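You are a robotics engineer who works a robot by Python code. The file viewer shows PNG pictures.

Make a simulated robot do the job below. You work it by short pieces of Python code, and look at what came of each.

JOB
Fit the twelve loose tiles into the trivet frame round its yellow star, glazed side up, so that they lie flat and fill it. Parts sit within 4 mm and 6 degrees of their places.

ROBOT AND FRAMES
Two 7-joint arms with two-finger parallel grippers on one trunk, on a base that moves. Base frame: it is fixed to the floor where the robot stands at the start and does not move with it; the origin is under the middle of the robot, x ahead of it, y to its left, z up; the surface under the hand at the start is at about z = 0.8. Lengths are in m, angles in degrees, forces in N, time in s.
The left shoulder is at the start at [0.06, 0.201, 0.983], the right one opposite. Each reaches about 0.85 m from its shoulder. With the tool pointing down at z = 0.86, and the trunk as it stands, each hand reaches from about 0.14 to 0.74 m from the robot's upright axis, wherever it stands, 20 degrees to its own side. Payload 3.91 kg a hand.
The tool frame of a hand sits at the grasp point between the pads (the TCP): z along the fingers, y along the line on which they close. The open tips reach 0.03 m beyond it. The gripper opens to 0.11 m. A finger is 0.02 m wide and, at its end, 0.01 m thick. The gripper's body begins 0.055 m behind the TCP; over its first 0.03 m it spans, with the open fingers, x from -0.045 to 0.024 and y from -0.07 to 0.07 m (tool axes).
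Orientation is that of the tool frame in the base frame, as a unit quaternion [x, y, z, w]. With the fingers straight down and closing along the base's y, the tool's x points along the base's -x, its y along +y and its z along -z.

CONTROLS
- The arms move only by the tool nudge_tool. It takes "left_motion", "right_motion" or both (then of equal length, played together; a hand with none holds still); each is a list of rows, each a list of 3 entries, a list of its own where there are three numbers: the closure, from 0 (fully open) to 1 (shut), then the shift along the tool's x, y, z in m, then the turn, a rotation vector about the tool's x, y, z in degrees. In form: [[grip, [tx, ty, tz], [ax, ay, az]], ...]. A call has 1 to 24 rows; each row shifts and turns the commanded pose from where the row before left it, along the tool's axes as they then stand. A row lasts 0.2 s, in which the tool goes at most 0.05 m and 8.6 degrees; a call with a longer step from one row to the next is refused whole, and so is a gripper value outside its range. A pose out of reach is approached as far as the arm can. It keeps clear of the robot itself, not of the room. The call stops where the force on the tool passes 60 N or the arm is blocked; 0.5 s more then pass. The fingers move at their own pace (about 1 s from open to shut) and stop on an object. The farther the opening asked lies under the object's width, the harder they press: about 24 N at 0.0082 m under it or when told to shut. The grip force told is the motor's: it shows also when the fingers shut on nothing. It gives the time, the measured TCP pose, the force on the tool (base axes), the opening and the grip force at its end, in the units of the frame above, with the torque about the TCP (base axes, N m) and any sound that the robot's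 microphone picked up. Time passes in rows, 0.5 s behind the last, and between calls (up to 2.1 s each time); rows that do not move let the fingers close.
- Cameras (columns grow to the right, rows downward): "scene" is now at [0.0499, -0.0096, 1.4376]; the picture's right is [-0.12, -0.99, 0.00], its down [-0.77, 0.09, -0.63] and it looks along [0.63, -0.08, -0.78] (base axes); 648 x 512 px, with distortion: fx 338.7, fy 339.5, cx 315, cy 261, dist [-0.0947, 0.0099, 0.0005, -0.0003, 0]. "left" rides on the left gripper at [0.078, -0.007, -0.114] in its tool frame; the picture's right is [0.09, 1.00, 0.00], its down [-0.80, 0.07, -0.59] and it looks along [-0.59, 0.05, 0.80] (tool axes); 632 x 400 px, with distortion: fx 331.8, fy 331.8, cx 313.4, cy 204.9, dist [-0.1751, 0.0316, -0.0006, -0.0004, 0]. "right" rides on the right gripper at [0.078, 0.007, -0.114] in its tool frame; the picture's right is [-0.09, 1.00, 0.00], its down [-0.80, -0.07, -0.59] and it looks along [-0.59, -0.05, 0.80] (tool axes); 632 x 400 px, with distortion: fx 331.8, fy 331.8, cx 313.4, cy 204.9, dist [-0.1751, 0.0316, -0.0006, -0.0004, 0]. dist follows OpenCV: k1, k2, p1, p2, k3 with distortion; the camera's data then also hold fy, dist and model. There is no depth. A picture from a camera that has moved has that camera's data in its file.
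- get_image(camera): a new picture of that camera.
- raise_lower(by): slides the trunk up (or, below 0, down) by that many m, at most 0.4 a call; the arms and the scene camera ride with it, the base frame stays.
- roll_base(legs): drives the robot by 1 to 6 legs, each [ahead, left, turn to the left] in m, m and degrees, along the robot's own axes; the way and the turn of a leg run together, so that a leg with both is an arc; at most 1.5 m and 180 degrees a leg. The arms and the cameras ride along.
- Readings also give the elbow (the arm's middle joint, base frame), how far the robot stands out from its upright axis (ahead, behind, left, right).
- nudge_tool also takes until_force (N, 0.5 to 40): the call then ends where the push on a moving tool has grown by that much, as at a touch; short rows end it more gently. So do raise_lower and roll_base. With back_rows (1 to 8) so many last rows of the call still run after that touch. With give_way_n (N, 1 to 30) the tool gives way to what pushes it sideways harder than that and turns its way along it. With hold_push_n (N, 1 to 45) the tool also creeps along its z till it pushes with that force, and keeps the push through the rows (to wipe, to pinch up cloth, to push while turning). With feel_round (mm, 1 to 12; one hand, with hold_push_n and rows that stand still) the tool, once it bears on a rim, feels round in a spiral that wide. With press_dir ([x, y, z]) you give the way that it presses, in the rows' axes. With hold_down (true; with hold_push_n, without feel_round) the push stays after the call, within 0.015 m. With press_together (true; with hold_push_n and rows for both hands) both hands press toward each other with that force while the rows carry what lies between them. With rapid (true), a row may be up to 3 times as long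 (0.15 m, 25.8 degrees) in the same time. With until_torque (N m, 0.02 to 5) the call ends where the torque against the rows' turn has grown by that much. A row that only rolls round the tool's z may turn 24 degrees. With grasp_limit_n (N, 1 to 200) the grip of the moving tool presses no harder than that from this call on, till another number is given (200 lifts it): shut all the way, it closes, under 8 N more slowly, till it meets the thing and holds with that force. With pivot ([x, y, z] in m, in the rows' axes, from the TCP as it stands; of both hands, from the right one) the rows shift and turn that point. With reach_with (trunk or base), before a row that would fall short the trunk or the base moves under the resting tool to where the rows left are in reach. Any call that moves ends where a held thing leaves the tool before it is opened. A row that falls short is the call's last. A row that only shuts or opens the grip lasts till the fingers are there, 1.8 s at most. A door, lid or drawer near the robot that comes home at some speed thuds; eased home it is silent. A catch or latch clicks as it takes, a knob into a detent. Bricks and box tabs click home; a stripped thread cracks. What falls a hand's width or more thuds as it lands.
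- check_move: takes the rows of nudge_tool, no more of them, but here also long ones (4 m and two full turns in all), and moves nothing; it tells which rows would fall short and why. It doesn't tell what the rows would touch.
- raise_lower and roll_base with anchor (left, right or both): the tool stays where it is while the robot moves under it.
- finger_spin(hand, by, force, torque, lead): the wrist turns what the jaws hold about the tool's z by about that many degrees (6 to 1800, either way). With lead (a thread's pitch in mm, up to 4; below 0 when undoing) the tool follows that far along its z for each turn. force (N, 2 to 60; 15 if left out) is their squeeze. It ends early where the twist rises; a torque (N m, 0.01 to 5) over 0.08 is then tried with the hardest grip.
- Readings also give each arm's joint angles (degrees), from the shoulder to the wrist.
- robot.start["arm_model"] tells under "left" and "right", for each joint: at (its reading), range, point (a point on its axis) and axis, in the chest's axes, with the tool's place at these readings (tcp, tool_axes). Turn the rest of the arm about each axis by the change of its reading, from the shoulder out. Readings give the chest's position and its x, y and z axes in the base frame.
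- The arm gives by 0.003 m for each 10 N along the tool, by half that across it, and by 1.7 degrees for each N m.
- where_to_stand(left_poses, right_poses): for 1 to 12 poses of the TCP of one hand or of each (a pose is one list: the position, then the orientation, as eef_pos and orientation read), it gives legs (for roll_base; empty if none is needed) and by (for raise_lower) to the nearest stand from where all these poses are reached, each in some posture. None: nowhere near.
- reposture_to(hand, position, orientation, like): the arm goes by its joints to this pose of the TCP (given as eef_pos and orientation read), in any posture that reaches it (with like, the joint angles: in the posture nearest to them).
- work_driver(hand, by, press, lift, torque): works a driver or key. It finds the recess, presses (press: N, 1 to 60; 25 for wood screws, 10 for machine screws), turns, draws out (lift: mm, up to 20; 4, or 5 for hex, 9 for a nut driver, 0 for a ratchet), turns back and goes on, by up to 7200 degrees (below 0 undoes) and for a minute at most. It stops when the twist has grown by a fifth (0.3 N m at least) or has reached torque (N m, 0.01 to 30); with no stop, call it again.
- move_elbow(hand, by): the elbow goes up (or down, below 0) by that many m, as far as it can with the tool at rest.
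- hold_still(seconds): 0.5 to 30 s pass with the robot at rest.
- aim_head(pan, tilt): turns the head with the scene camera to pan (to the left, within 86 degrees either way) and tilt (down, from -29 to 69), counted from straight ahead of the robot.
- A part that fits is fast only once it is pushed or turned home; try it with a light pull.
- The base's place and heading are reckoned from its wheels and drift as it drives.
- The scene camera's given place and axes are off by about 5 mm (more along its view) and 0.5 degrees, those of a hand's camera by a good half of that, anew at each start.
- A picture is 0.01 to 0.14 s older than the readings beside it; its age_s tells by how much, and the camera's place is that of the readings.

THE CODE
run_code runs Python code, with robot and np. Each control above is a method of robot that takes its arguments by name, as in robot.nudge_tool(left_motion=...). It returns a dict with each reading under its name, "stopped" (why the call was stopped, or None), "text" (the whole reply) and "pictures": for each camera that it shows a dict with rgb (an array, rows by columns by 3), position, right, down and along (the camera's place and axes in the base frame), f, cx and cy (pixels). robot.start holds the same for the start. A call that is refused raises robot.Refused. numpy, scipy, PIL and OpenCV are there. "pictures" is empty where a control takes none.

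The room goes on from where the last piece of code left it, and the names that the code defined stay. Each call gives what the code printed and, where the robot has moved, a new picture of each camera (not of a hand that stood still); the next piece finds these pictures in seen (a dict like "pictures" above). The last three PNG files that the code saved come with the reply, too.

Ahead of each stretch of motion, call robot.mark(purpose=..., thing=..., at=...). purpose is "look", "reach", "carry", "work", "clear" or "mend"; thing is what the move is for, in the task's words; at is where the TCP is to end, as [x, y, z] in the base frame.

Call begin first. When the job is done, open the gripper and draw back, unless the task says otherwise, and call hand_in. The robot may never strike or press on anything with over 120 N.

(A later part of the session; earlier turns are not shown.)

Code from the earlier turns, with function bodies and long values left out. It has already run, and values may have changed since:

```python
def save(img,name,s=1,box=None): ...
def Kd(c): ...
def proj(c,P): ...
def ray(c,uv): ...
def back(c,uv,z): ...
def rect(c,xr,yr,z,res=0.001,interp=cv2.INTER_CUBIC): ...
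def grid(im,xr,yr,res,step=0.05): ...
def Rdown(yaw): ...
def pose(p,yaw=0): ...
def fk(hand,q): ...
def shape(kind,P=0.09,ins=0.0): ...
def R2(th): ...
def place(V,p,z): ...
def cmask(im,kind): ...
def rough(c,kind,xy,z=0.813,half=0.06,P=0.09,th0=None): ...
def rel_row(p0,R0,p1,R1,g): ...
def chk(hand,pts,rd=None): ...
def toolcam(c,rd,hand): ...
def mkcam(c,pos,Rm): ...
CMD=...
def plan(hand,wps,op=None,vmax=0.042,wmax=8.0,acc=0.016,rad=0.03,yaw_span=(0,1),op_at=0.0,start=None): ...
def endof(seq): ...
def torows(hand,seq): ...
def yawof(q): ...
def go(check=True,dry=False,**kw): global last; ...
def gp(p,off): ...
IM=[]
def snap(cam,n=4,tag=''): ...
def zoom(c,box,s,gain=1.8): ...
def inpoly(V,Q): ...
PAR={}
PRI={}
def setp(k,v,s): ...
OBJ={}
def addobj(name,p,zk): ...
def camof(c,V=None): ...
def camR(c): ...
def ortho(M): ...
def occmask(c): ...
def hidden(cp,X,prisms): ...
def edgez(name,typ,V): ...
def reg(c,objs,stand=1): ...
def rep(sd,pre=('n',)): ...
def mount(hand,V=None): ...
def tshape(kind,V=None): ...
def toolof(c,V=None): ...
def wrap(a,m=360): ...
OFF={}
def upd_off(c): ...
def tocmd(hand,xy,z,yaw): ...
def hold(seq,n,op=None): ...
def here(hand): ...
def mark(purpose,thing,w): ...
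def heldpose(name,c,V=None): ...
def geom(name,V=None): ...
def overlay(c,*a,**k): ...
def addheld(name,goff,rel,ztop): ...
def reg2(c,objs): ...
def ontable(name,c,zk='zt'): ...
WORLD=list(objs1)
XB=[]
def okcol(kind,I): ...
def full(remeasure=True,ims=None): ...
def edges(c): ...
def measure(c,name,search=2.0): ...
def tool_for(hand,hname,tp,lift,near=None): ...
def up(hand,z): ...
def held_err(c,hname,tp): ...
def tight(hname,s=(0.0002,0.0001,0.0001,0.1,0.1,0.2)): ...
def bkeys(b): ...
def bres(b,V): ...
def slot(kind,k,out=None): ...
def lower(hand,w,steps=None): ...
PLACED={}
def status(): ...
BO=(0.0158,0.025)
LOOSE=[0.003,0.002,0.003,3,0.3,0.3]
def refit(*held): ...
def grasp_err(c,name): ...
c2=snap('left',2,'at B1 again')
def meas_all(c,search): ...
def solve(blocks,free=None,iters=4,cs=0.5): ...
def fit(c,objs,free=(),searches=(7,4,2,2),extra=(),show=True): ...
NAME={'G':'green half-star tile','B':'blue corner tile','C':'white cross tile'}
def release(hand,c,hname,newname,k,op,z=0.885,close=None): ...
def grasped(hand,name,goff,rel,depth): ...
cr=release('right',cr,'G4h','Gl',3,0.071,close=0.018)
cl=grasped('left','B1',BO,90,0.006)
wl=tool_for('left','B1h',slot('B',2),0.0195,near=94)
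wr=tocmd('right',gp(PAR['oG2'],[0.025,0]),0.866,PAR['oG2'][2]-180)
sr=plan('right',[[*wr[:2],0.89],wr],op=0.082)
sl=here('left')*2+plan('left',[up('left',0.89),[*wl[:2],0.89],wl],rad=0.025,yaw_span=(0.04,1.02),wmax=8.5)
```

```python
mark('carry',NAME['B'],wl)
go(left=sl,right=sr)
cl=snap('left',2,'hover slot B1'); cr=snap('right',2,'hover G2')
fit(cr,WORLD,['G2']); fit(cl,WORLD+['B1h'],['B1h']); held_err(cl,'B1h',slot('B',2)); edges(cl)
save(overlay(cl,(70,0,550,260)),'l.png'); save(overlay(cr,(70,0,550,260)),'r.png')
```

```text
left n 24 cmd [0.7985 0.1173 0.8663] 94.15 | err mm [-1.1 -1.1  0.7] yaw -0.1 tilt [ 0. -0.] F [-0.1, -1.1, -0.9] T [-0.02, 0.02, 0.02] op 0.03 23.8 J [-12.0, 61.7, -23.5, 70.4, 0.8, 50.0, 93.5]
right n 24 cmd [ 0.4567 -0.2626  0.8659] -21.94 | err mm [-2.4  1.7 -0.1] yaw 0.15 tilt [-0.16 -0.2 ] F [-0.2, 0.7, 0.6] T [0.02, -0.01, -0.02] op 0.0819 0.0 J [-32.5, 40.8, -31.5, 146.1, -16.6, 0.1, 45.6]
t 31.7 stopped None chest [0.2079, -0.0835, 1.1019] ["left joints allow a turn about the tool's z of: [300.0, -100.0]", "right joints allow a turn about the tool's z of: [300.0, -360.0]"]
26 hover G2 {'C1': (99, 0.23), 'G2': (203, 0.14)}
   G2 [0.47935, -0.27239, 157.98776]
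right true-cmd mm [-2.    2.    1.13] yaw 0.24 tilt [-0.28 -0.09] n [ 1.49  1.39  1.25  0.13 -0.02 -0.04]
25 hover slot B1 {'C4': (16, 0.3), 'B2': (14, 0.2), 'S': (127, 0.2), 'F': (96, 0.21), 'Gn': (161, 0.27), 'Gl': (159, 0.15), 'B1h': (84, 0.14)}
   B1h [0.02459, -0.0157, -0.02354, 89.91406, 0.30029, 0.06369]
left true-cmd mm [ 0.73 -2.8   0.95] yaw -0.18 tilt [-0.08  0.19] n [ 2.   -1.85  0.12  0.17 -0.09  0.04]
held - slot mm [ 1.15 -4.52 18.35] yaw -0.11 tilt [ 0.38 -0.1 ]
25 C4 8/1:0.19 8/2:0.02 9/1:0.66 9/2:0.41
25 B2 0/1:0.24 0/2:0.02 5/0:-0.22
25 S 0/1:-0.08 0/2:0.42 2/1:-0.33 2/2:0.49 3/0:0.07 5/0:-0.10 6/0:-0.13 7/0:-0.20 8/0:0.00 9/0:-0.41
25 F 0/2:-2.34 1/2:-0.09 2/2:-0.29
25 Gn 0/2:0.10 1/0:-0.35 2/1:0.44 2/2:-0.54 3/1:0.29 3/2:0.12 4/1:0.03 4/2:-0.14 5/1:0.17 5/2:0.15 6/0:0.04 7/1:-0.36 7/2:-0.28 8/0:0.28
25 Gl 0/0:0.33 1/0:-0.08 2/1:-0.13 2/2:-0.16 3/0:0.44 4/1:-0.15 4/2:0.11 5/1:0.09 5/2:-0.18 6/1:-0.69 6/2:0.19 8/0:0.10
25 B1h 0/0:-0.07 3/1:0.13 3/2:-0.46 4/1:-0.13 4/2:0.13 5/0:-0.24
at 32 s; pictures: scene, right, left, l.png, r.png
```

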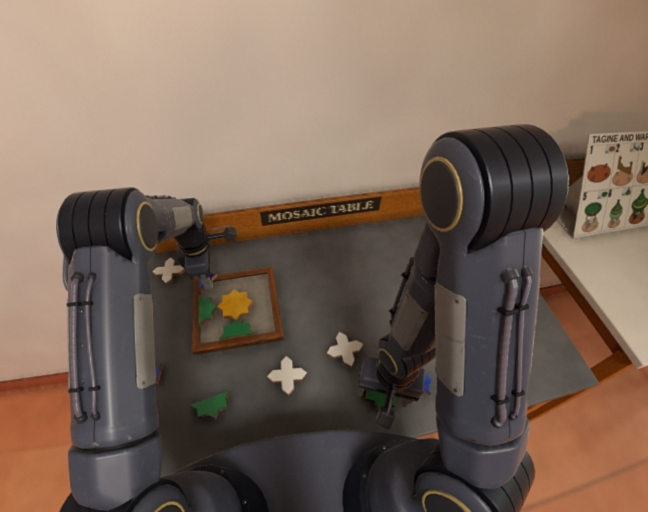

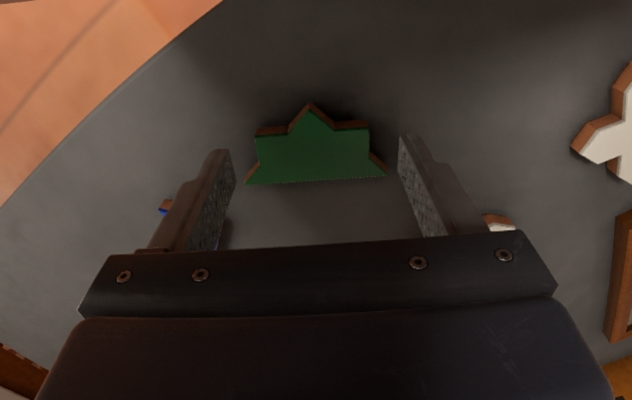

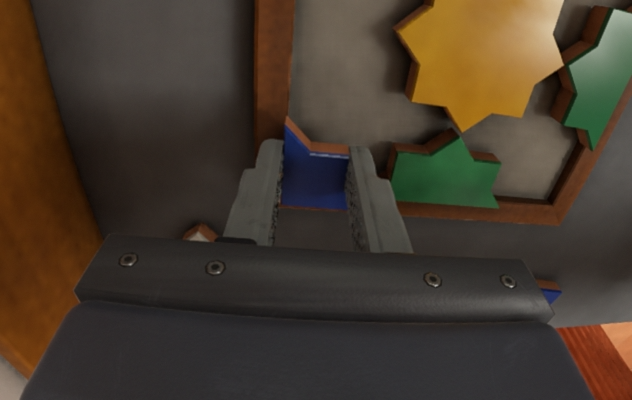

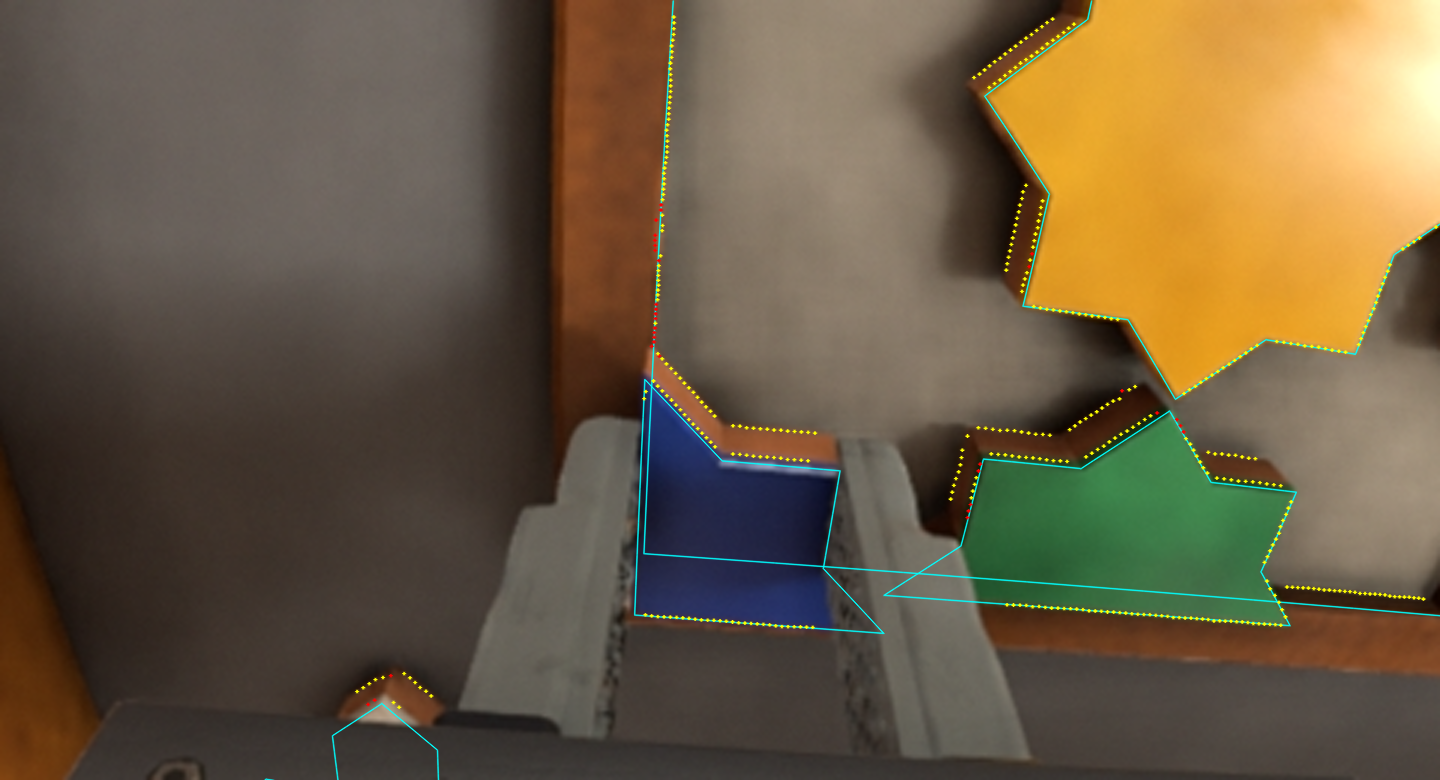

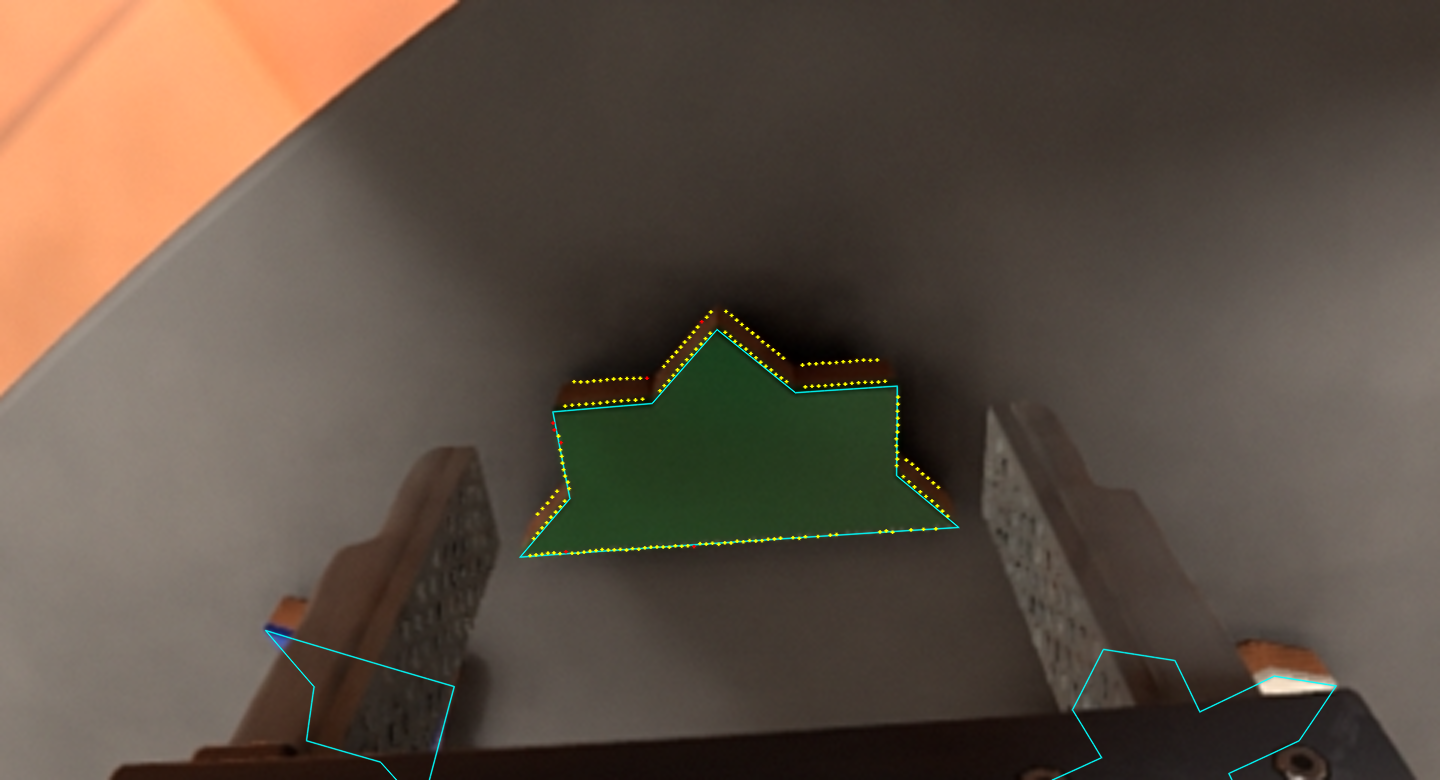

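```python
def other(h_): return 'left' if h_=='right' else 'right'
def seat(hand,c,hn,tp,co=None,nxt=None):
    """lower the held tile; nxt=(name,goff,rel,depth) for the other hand"""
    refit(hn); upd_off(c); held_err(c,hn,tp); status()
    w=tool_for(hand,hn,tp,-0.0008); kw={hand:hold(lower(hand,w),2)}; o=other(hand)
    if nxt:
        upd_off(co); nm,goff,rel,depth=nxt; y=CMD[o]['yaw']; y+=wrap(PAR['o'+nm][2]-rel-y)
        kw[o]=lower(o,tocmd(o,gp(PAR['o'+nm],goff),PAR['zt'][0]-depth+0.03-0.0006,y))
    mark('carry',NAME[hn[0]],w); go(until_force=5,**kw)
    c=snap(hand,2,'seat '+hn); fit(c,WORLD+[hn],[hn]); held_err(c,hn,tp)
    if nxt: co=snap(o,2,'at '+nm); fit(co,WORLD,[nm]); grasp_err(co,nm)
    save(overlay(c,(70,0,550,260)),'s.png')
    return c
GO=(0.025,0)
cl=seat('left',cl,'B1h',slot('B',2),cr,('G2',GO,180,0.0095))
```

```text
{'P': [89.7], 'ins': [0.48, 0.57], 'fr': [90.71, 9.21], 'zs': [825.46], 'zt': [813.55], 'th': [13.03]}
B1h [ 24.78 -15.82 -23.64  89.82   0.29   0.08]
left true-cmd mm [ 0.74 -2.69  1.01] yaw -0.18 tilt [-0.09  0.05] n [ 2.03 -1.45  0.36  0.03 -0.08  0.04]
held - slot mm [ 1.26 -4.26 18.24] yaw -0.2 tilt [0.38 0.05]
Gn err in slot axes mm [-0.85 -0.02] yaw -0.16
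Gl err in slot axes mm [-0.94  0.27] yaw -0.06
right true-cmd mm [-1.97  1.91  0.73] yaw 0.23 tilt [-0.28 -0.13] n [ 1.52  1.39  0.82  0.08 -0.02 -0.05]
left n 11 cmd [0.7973 0.1216 0.8473] 94.35 | err mm [-2.3  1.4  1.5] yaw -0.05 tilt [-0.08 -0.08] F [0.4, 0.1, 2.2] T [0.02, -0.04, 0.02] op 0.03 23.7 J [-10.8, 63.2, -23.4, 70.7, 1.2, 48.0, 93.2]
right n 11 cmd [ 0.4582 -0.2651  0.8327] -22.24 | err mm [-1.5  0.6 -0.4] yaw -0.02 tilt [-0.13 -0.09] F [0.1, -0.2, -0.7] T [0.0, -0.02, 0.0] op 0.0819 0.0 J [-27.5, 50.0, -29.6, 144.3, -16.2, -8.1, 45.2]
t 34.4 stopped None chest [0.2078, -0.0836, 1.1019] ["left joints allow a turn about the tool's z of: [300.0, -100.0]", "right joints allow a turn about the tool's z of: [220.0, -290.0]"]
27 seat B1h {'B2': (17, 0.08), 'S': (152, 0.21), 'F': (73, 0.26), 'Gn': (135, 0.27), 'Gl': (159, 0.12), 'B1h': (78, 0.13)}
   B1h [0.02485, -0.01568, -0.02362, 89.72757, 0.29727, -0.01103]
left true-cmd mm [-0.17 -1.61  2.59] yaw 0.11 tilt [-0.1   0.04] n [ 0.76 -1.82 -0.1   0.02  0.08  0.01]
held - slot mm [-1.22  1.24  0.79] yaw 0.19 tilt [ 0.39 -0.03]
28 at G2 {'C1': (20, 0.64), 'G2': (237, 0.14)}
   G2 [0.47944, -0.27254, 158.02778]
right true-cmd mm [-1.71  1.18  1.04] yaw 0.08 tilt [-0.19 -0.12] n [ 0.74  0.05 -0.52  0.04 -0.1   0.05]
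tcp in tile mm [24.48  0.58] yaw 179.8 depth 9.79
at 34 s; pictures: scene, right, left, s.png
```

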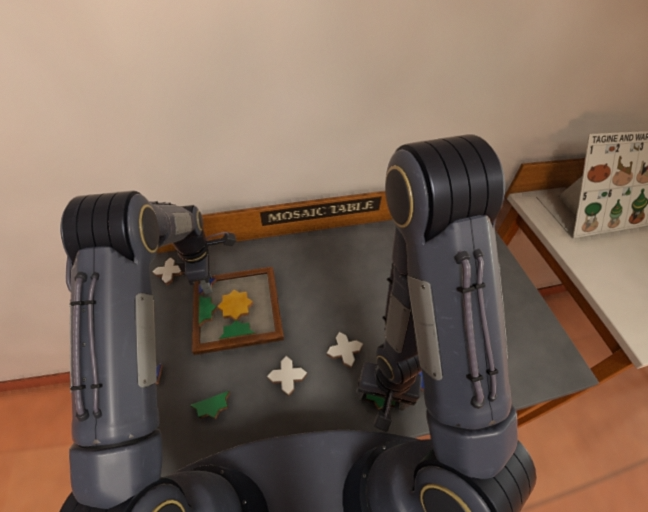

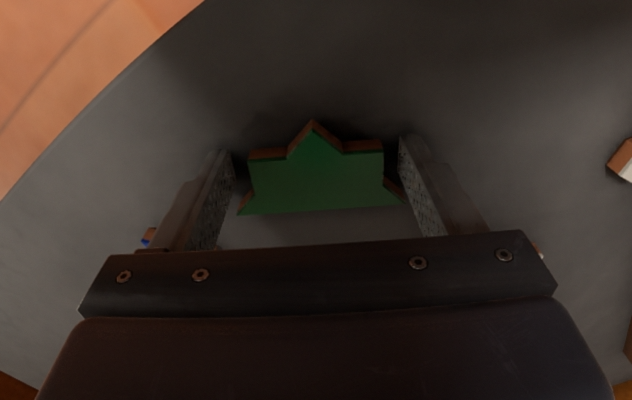

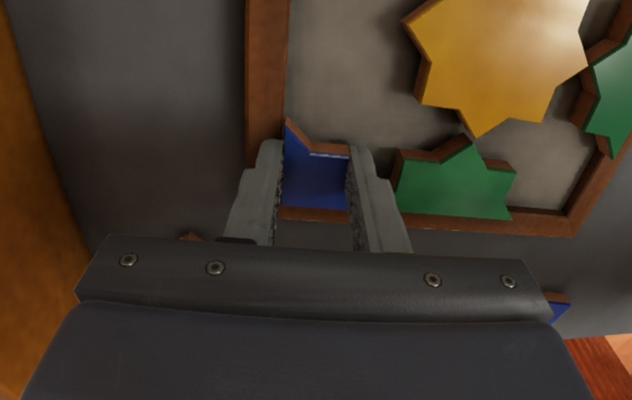

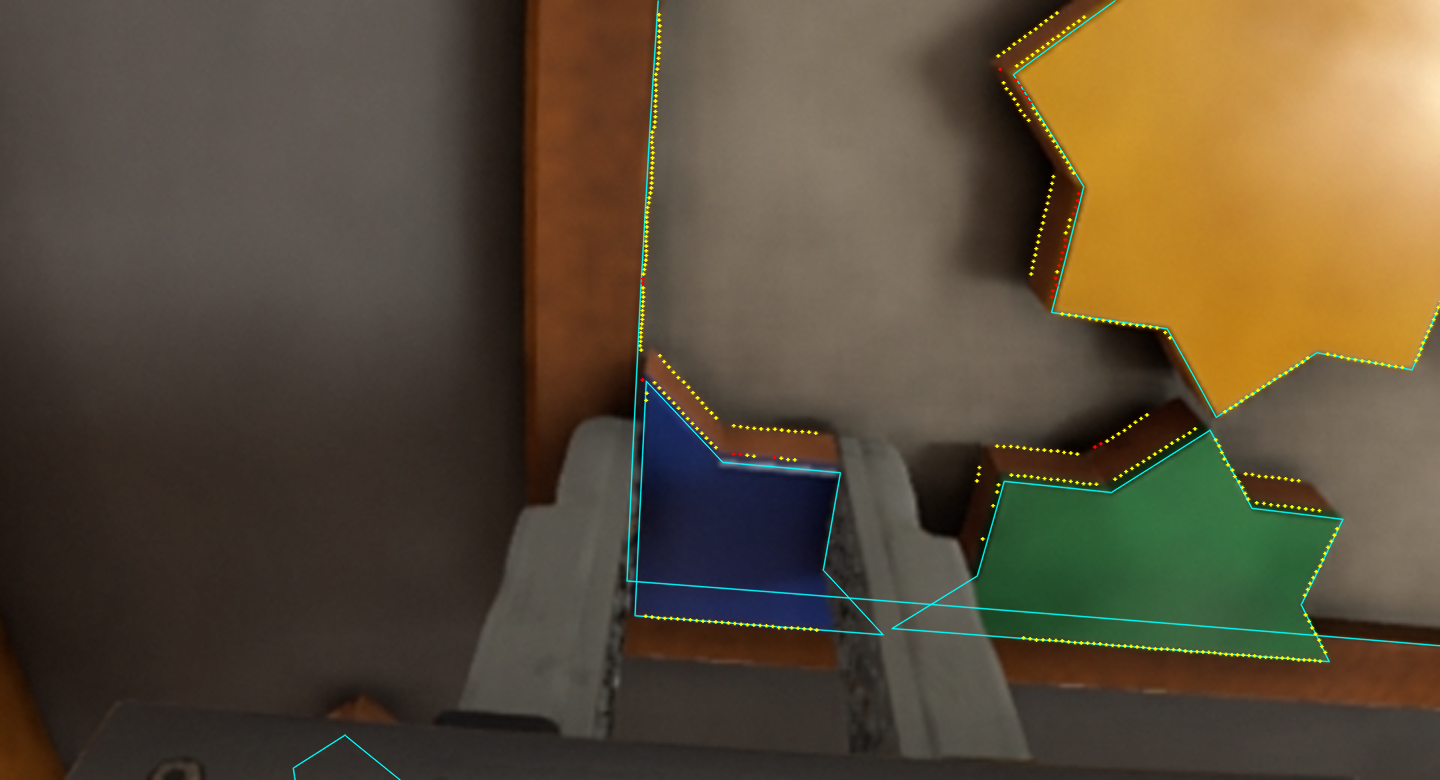

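```python
c2=snap('left',2,'seat B1 again'); fit(c2,WORLD+['B1h'],['B1h']); held_err(c2,'B1h',slot('B',2)); print(c2['position']-cl['position'])
for c in IM:
    if c.get('cmd') and c['id']>3 and c.get('blocks'): print(c['id'],c['tag'],end=' '); upd_off(c)
```

```text
29 seat B1 again {'B2': (17, 0.08), 'S': (155, 0.23), 'F': (76, 0.26), 'Gn': (132, 0.27), 'Gl': (174, 0.14), 'B1h': (78, 0.12)}
   B1h [0.02485, -0.01569, -0.02362, 89.72915, 0.29882, -0.01753]
left true-cmd mm [-0.15 -1.6   2.56] yaw 0.11 tilt [-0.11  0.03] n [ 0.81 -1.79 -0.12  0.01  0.09  0.01]
held - slot mm [-1.18  1.13  0.76] yaw 0.17 tilt [ 0.41 -0.03]
[0. 0. 0.]
4 hover1 left true-cmd mm [-1.42 -0.04  1.2 ] yaw -0.08 tilt [-0.17  0.21] n [-0.16 -1.26  0.27  0.12 -0.03  0.01]
5 hover1 right true-cmd mm [-1.99 -1.54  1.35] yaw 0.04 tilt [0.25 0.03] n [ 0.42  0.08 -0.43 -0.02  0.    0.01]
12 grasp G3 left true-cmd mm [-0.6  -0.05  1.36] yaw -0.07 tilt [-0.13  0.05] n [ 0.06  0.43  0.7  -0.04  0.11 -0.06]
13 hover G4b right true-cmd mm [-0.68 -0.91  0.86] yaw 0.16 tilt [-0.24 -0.08] n [ 0.2  -1.52 -0.48  0.05 -0.02  0.08]
14 hover slot G3 left true-cmd mm [-1.7 -0.7  0.7] yaw 0.13 tilt [0.17 0.11] n [0.18 0.62 0.14 0.01 0.03 0.03]
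15 grasp G4b right true-cmd mm [-1.36 -1.3   0.49] yaw -0.0 tilt [ 0.16 -0.19] n [ 0.34 -1.71  0.18  0.01 -0.16 -0.15]
16 seat G3 left true-cmd mm [-1.89 -0.86  1.67] yaw -0.13 tilt [0.12 0.16] n [-0.47 -0.55 -0.27 -0.   -0.   -0.05]
17 after G3 left true-cmd mm [-1.75 -0.24  1.24] yaw -0.14 tilt [0.11 0.18] n [-0.5   0.14  0.15  0.06 -0.07 -0.03]
18 hover B1 left true-cmd mm [-0.51  2.23  1.27] yaw 0.2 tilt [-0.13 -0.02] n [ 0.58  0.81 -0.5   0.03 -0.    0.03]
19 hover slot G4 right true-cmd mm [-1.54 -0.3   0.15] yaw -0.02 tilt [ 0.03 -0.09] n [ 0.   -1.23 -0.97 -0.01  0.07  0.02]
20 seat G4 right true-cmd mm [-1.23  0.04  0.79] yaw -0.04 tilt [-0.08 -0.08] n [ 1.67 -0.26  0.05  0.04  0.08 -0.06]
22 at B1 again left true-cmd mm [-0.25  1.41  2.21] yaw 0.38 tilt [-0.23  0.01] n [0.32 0.62 0.9  0.1  0.08 0.03]
23 after Gl right true-cmd mm [-0.73 -0.37  0.15] yaw 0.01 tilt [-0.02 -0.08] n [ 1.33 -0.88  0.73  0.01  0.01  0.07]
24 grasp B1 left true-cmd mm [-1.09  1.78  1.91] yaw -0.16 tilt [-0.26 -0.17] n [1.41 1.18 1.59 0.02 0.05 0.03]
25 hover slot B1 left true-cmd mm [ 0.74 -2.69  1.01] yaw -0.18 tilt [-0.09  0.05] n [ 2.03 -1.45  0.36  0.03 -0.08  0.04]
26 hover G2 right true-cmd mm [-1.97  1.91  0.73] yaw 0.23 tilt [-0.28 -0.13] n [ 1.52  1.39  0.82  0.08 -0.02 -0.05]
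27 seat B1h left true-cmd mm [-0.17 -1.61  2.59] yaw 0.11 tilt [-0.1   0.04] n [ 0.76 -1.82 -0.1   0.02  0.08  0.01]
28 at G2 right true-cmd mm [-1.71  1.18  1.04] yaw 0.08 tilt [-0.19 -0.12] n [ 0.74  0.05 -0.52  0.04 -0.1   0.05]
29 seat B1 again left true-cmd mm [-0.15 -1.6   2.56] yaw 0.11 tilt [-0.11  0.03] n [ 0.81 -1.79 -0.12  0.01  0.09  0.01]
at 34 s; pictures: none, as the robot has not moved
```

```python
def trim(hand,hn,tp,d,dyaw=0):
    w=[*(CMD[hand]['p']+np.array(d)*1e-3),CMD[hand]['yaw']+dyaw]; mark('carry',NAME[hn[0]],w)
    go(**{hand:hold([(np.array(w[:3]),w[3],CMD[hand]['op'])],2)})
    c=snap(hand,2,'trim '+hn); fit(c,WORLD+[hn],[hn]); held_err(c,hn,tp); return c
cl=trim('left','B1h',slot('B',2),[1.2,-0.8,0.5])
```

```text
left n 3 cmd [0.7985 0.1208 0.8478] 94.35 | err mm [-3.4  2.   1. ] yaw 0.11 tilt [-0.16 -0.01] F [-1.2, 0.3, 3.7] T [0.02, -0.06, 0.05] op 0.03 24.4 J [-10.9, 63.4, -23.5, 70.4, 1.1, 48.2, 93.4]
t 35.0 stopped None chest [0.2076, -0.0835, 1.1019] ["left joints allow a turn about the tool's z of: [300.0, -100.0]"]
30 trim B1h {'B2': (15, 0.1), 'S': (155, 0.22), 'F': (73, 0.25), 'Gn': (131, 0.26), 'Gl': (171, 0.14), 'B1h': (78, 0.12)}
   B1h [0.02485, -0.0157, -0.02362, 89.73745, 0.29969, -0.00668]
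left true-cmd mm [-1.24 -0.9   2.08] yaw 0.22 tilt [-0.21  0.15] n [ 1.75 -0.8  -0.47  0.01  0.16 -0.1 ]
held - slot mm [-1.14  1.1   0.81] yaw 0.28 tilt [ 0.51 -0.13]
at 35 s; pictures: scene
```

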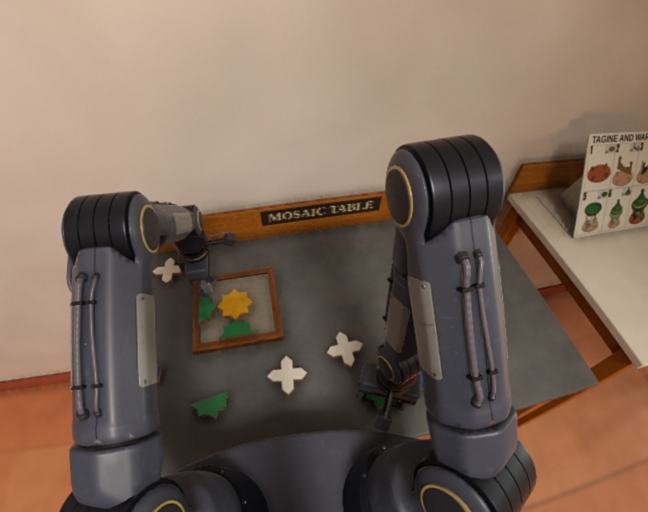

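```python
cl=trim('left','B1h',slot('B',2),[-0.3,0.0,1.6])
```

```text
left n 3 cmd [0.7982 0.1208 0.8494] 94.35 | err mm [-2.2  0.2  0.8] yaw -0.05 tilt [-0.07 -0.25] F [-0.3, -0.3, 1.0] T [-0.01, 0.01, -0.01] op 0.03 23.8 J [-10.9, 63.3, -23.4, 70.4, 1.2, 48.3, 93.3]
t 35.7 stopped None chest [0.208, -0.0835, 1.1018] ["left joints allow a turn about the tool's z of: [300.0, -100.0]"]
31 trim B1h {'B2': (16, 0.09), 'S': (146, 0.16), 'F': (72, 0.15), 'Gn': (138, 0.24), 'Gl': (169, 0.15), 'B1h': (78, 0.1)}
   B1h [0.02481, -0.01581, -0.0236, 89.80891, 0.30859, -0.05939]
left true-cmd mm [-0.09 -1.99  1.5 ] yaw 0.09 tilt [-0.17  0.02] n [ 1.66 -0.66 -0.97  0.08  0.09 -0.07]
held - slot mm [-0.1  -0.11  1.8 ] yaw 0.22 tilt [ 0.49 -0.05]
at 36 s; pictures: scene
```

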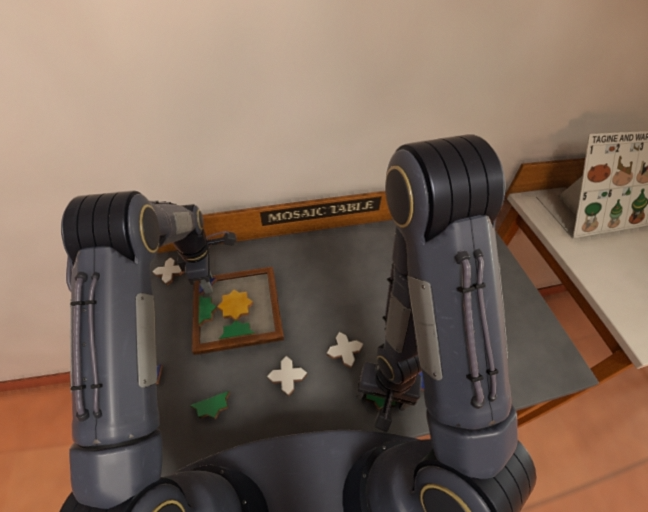

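```python
def release(hand,c,hname,newname,k,op,z=0.885,close=None,d=None,pre=None):
    p,R=heldpose(hname,c); y=np.degrees(np.arctan2(R[1,0],R[0,0])); tight(hname,LOOSE); s=[]
    if d is not None:
        p=p+np.array(d[:3])*1e-3; s=hold([(CMD[hand]['p']+np.array(d[:3])*1e-3,CMD[hand]['yaw']+(d[3] if len(d)>3 else 0),CMD[hand]['op'])],1)
    OBJ[newname]=dict(kind=newname[0],z='zs'); setp('o'+newname,[p[0],p[1],y],[0.001,0.001,1]); WORLD.append(newname); PLACED[newname]=k
    mark('clear',NAME[newname[0]],up(hand,z)); n0=len(s)
    s=hold(here(hand)+s,1,op)[1:]; s+=plan(hand,[[*s[-1][0][:2],z]],start=endof(s),acc=0.012); kw={hand:s}
    if close is not None:
        o=other(hand); so=here(o) if pre is None else [(CMD[o]['p']+np.array(pre)*1e-3,CMD[o]['yaw'],CMD[o]['op'])]
        kw[o]=hold(so*(n0+1),1,close)[1:]
    go(**kw)
    c=snap(hand,2,'after '+newname); fit(c,WORLD,[newname]); status(); save(overlay(c,(70,0,550,260)),'a.png'); return c
cl=release('left',cl,'B1h','Bfl',2,0.039,close=0.05,d=[0,0,-0.9])
cr=grasped('right','G2',GO,180,0.0098); save(overlay(cr,(70,0,550,260)),'r.png'); edges(cl)
```

```text
left n 7 cmd [0.7982 0.1208 0.885 ] 94.35 | err mm [-1.9  1.1  0.4] yaw -0.05 tilt [-0.08 -0.08] F [-0.5, -0.1, 0.6] T [0.02, -0.02, 0.0] op 0.0389 0.1 J [-12.5, 59.6, -24.1, 70.7, 0.9, 52.0, 93.5]
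right n 7 cmd [ 0.4582 -0.2651  0.8327] -22.24 | err mm [-1.8  1.  -0.4] yaw -0.02 tilt [-0.25 -0.07] F [-0.2, 0.3, 0.2] T [0.01, -0.01, 0.01] op 0.0616 23.9 J [-27.5, 50.0, -29.6, 144.4, -16.1, -8.0, 45.3]
t 38.1 stopped None chest [0.208, -0.0835, 1.1019] ["left joints allow a turn about the tool's z of: [300.0, -100.0]", "right joints allow a turn about the tool's z of: [220.0, -290.0]"]
32 after Bfl {'C4': (27, 0.25), 'S': (93, 0.16), 'F': (53, 0.14), 'Gn': (156, 0.12), 'Gl': (141, 0.14), 'Bfl': (125, 0.12)}
   Bfl [0.81193, 0.14493, -176.12601]
left true-cmd mm [ 0.37 -1.31  0.78] yaw 0.11 tilt [-0.18  0.01] n [ 0.46 -0.36  0.23  0.04 -0.02  0.01]
Gn err in slot axes mm [-0.85 -0.02] yaw -0.16
Gl err in slot axes mm [-0.94  0.27] yaw -0.06
Bfl err in slot axes mm [-0.42 -0.57] yaw -0.15
33 grasp G2 {'C1': (21, 0.67), 'B3': (17, 0.09), 'G2h': (148, 0.14)}
   G2h [0.025, -0.00011, -0.02015, 180.14915, 0.23132, -0.21088]
right true-cmd mm [-1.92  1.57  1.08] yaw 0.05 tilt [-0.31 -0.15] n [ 0.89  0.14 -0.46  0.02 -0.03  0.02]
32 C4 8/1:0.25 8/2:0.42 9/1:0.18 9/2:0.15 10/0:0.09 11/2:0.44 12/2:0.14
32 S 0/1:-0.00 0/2:0.07 2/1:-0.25 2/2:0.16 3/0:0.19 5/0:0.07 6/0:-0.08 7/0:-0.17 8/0:0.05
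32 F 0/2:-2.42 2/2:-0.00
32 Gn 2/1:0.29 2/2:0.23 3/1:0.28 3/2:0.03 4/1:0.03 4/2:-0.12 5/1:0.10 5/2:0.52 6/0:-0.01 7/1:-0.16 7/2:-0.01 8/0:0.05
32 Gl 0/0:0.15 1/0:-0.44 2/1:-0.10 2/2:0.03 3/0:0.17 4/1:-0.19 4/2:0.05 5/1:-0.09 5/2:-0.01 6/1:-0.29 6/2:0.21 8/0:0.05
32 Bfl 0/0:0.05 1/1:0.01 1/2:0.11 2/0:0.03 3/1:0.24 3/2:-0.15 4/1:-0.07 4/2:-0.01 5/0:-0.07
at 38 s; pictures: scene, right, left, a.png, r.png
```

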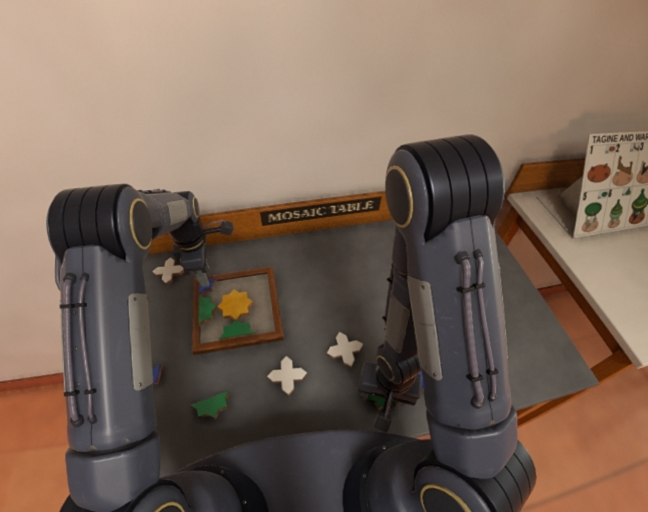

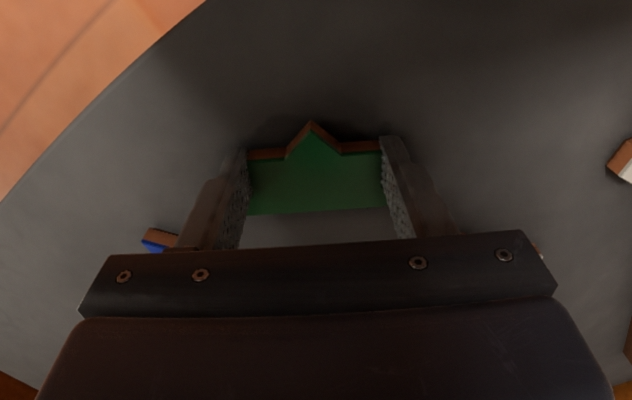

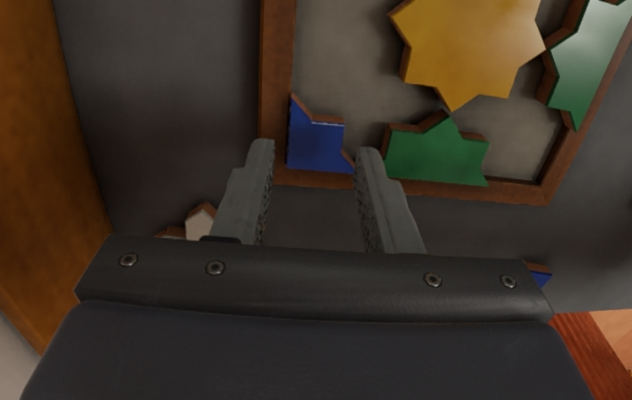

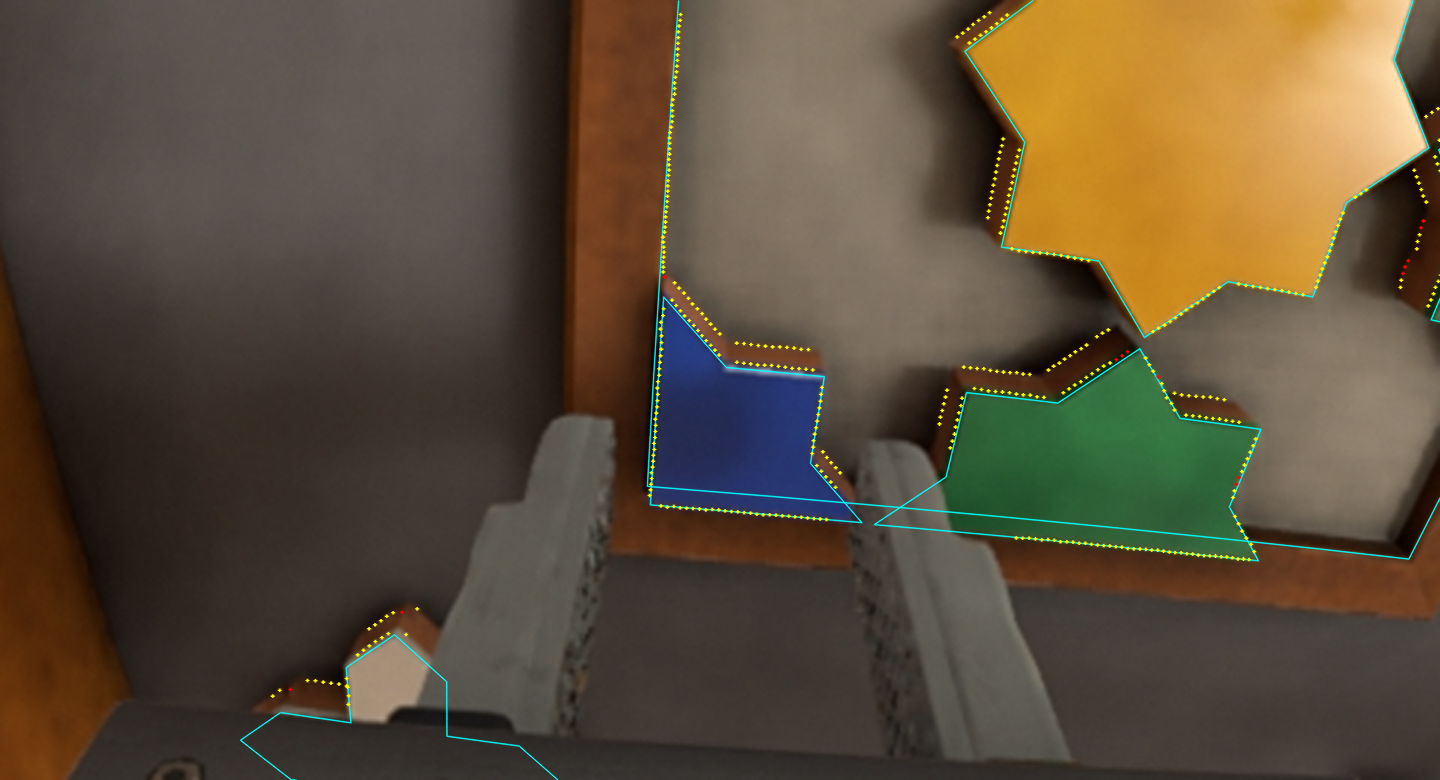

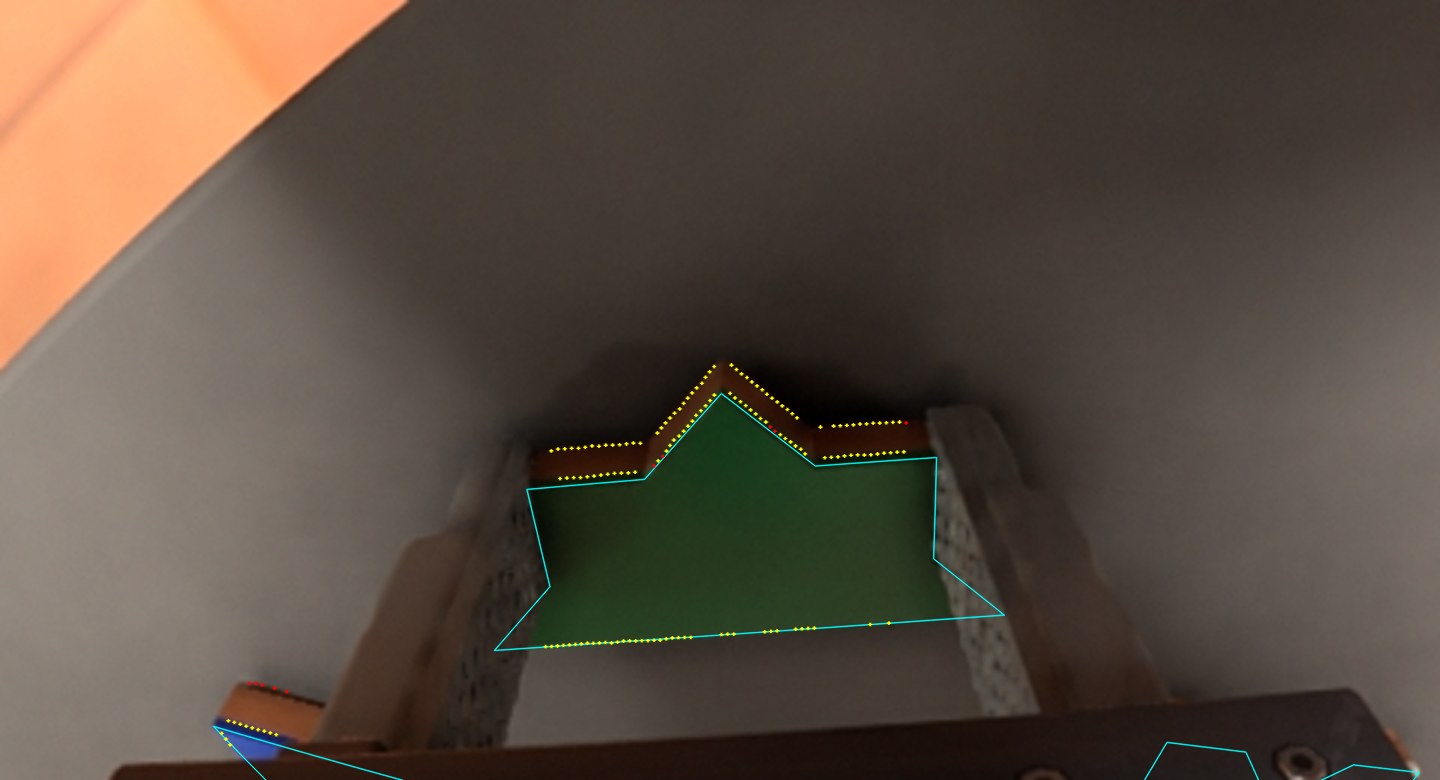

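```python
def near_off(hand,xy):
    L=[c for c in IM if c['cam']==hand and c.get('cmd') and c['id']>3 and c.get('blocks') and c['id'] not in (27,29,30)]
    w=np.array([1/(np.linalg.norm(c['cmd']['p'][:2]-xy[:2])+0.04)**4 for c in L]); w/=w.sum()
    OFF[hand]=(w@np.array([toolof(c)[0]-c['cmd']['p'] for c in L]),float(w@np.array([wrap(toolof(c)[1]-c['cmd']['yaw']) for c in L])))
def travel(hand,hn,tp,near,nxt=None,delay=0,via=None,dry=False,lift=0.0195):
    near_off(hand,tp); w=tool_for(hand,hn,tp,lift,near=near); o=other(hand)
    s=here(hand)*delay+plan(hand,[up(hand,0.89),[*w[:2],0.89],w],rad=0.025,yaw_span=(0.06,1.0),wmax=8.4)
    kw={hand:hold(s,min(3,24-len(s)))}
    if nxt:
        nm,goff,rel,ny,op=nxt; xy=gp(PAR['o'+nm],goff); near_off(o,xy)
        wo=tocmd(o,xy,0.867,ny+wrap(PAR['o'+nm][2]-rel-ny)); kw[o]=plan(o,(via or [])+[[*wo[:2],0.89],wo],op=op)
    if dry: print(w); return go(dry=True,**kw)
    mark('carry',NAME[hn[0]],w); go(**kw)
    c=snap(hand,2,'hover slot '+hn); fit(c,WORLD+[hn],[hn]); held_err(c,hn,tp); save(overlay(c,(70,0,550,260)),'c.png'); co=None
    if nxt: co=snap(o,2,'hover '+nm); fit(co,WORLD,[nm]); save(overlay(co,(70,0,550,260)),'n.png')
    return c,co
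def seat(hand,c,hn,tp,co=None,nxt=None,lift=0.002):
    refit(hn); upd_off(c); held_err(c,hn,tp); status()
    w=tool_for(hand,hn,tp,lift); kw={hand:hold(lower(hand,w),2)}; o=other(hand)
    if nxt:
        upd_off(co); nm,goff,rel,depth=nxt; y=CMD[o]['yaw']; y+=wrap(PAR['o'+nm][2]-rel-y)
        kw[o]=lower(o,tocmd(o,gp(PAR['o'+nm],goff),PAR['zt'][0]-depth+0.03-0.0004,y))
    mark('carry',NAME[hn[0]],w); go(until_force=5,**kw)
    c=snap(hand,2,'seat '+hn); fit(c,WORLD+[hn],[hn]); held_err(c,hn,tp)
    if nxt: co=snap(o,2,'at '+nm); fit(co,WORLD,[nm]); grasp_err(co,nm)
    save(overlay(c,(70,0,550,260)),'s.png')
    return c
cr,cl=travel('right','G2h',slot('G',1),-86,('G1',GO,180,15,0.082),delay=2)
```

```text
left n 18 cmd [0.48   0.0947 0.8654] 15.64 | err mm [-2.8 -0.6  1.6] yaw -0.01 tilt [-0.21 -0.14] F [0.5, -0.3, -0.1] T [0.0, 0.05, -0.02] op 0.0815 0.0 J [-28.1, 39.4, -27.3, 141.7, -33.9, 5.2, 55.3]
right n 18 cmd [ 0.7343 -0.0163  0.8647] -86.12 | err mm [-2.3  2.4  0.4] yaw 0.17 tilt [-0.08  0.08] F [0.6, 0.4, -0.7] T [-0.01, 0.02, 0.01] op 0.0616 24.2 J [-44.4, 75.2, -31.9, 68.5, 17.7, 51.8, 105.8]
t 41.8 stopped None chest [0.207, -0.0831, 1.1035] ["left joints allow a turn about the tool's z of: [270.0, -220.0]", "right joints allow a turn about the tool's z of: [80.0, -320.0]"]
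34 hover slot G2h {'C1': (116, 0.13), 'S': (146, 0.15), 'Gn': (124, 0.15), 'G2h': (172, 0.12)}
   G2h [0.02504, -0.0001, -0.02014, 180.15651, 0.22294, -0.24977]
right true-cmd mm [-0.7   2.54  0.84] yaw 0.25 tilt [0.01 0.09] n [ 1.48  1.19 -0.28 -0.01 -0.12 -0.03]
held - slot mm [ 0.64  2.7  19.89] yaw 0.27 tilt [-0.25  0.14]
35 hover G1 {'C1': (163, 0.15), 'G1': (217, 0.11)}
   G1 [0.50307, 0.10223, 195.57226]
left true-cmd mm [-2.2  -0.23  1.5 ] yaw -0.01 tilt [-0.1 -0.1] n [ 0.48  1.27  0.83 -0.05  0.05 -0.03]
at 42 s; pictures: scene, right, left, c.png, n.png
```

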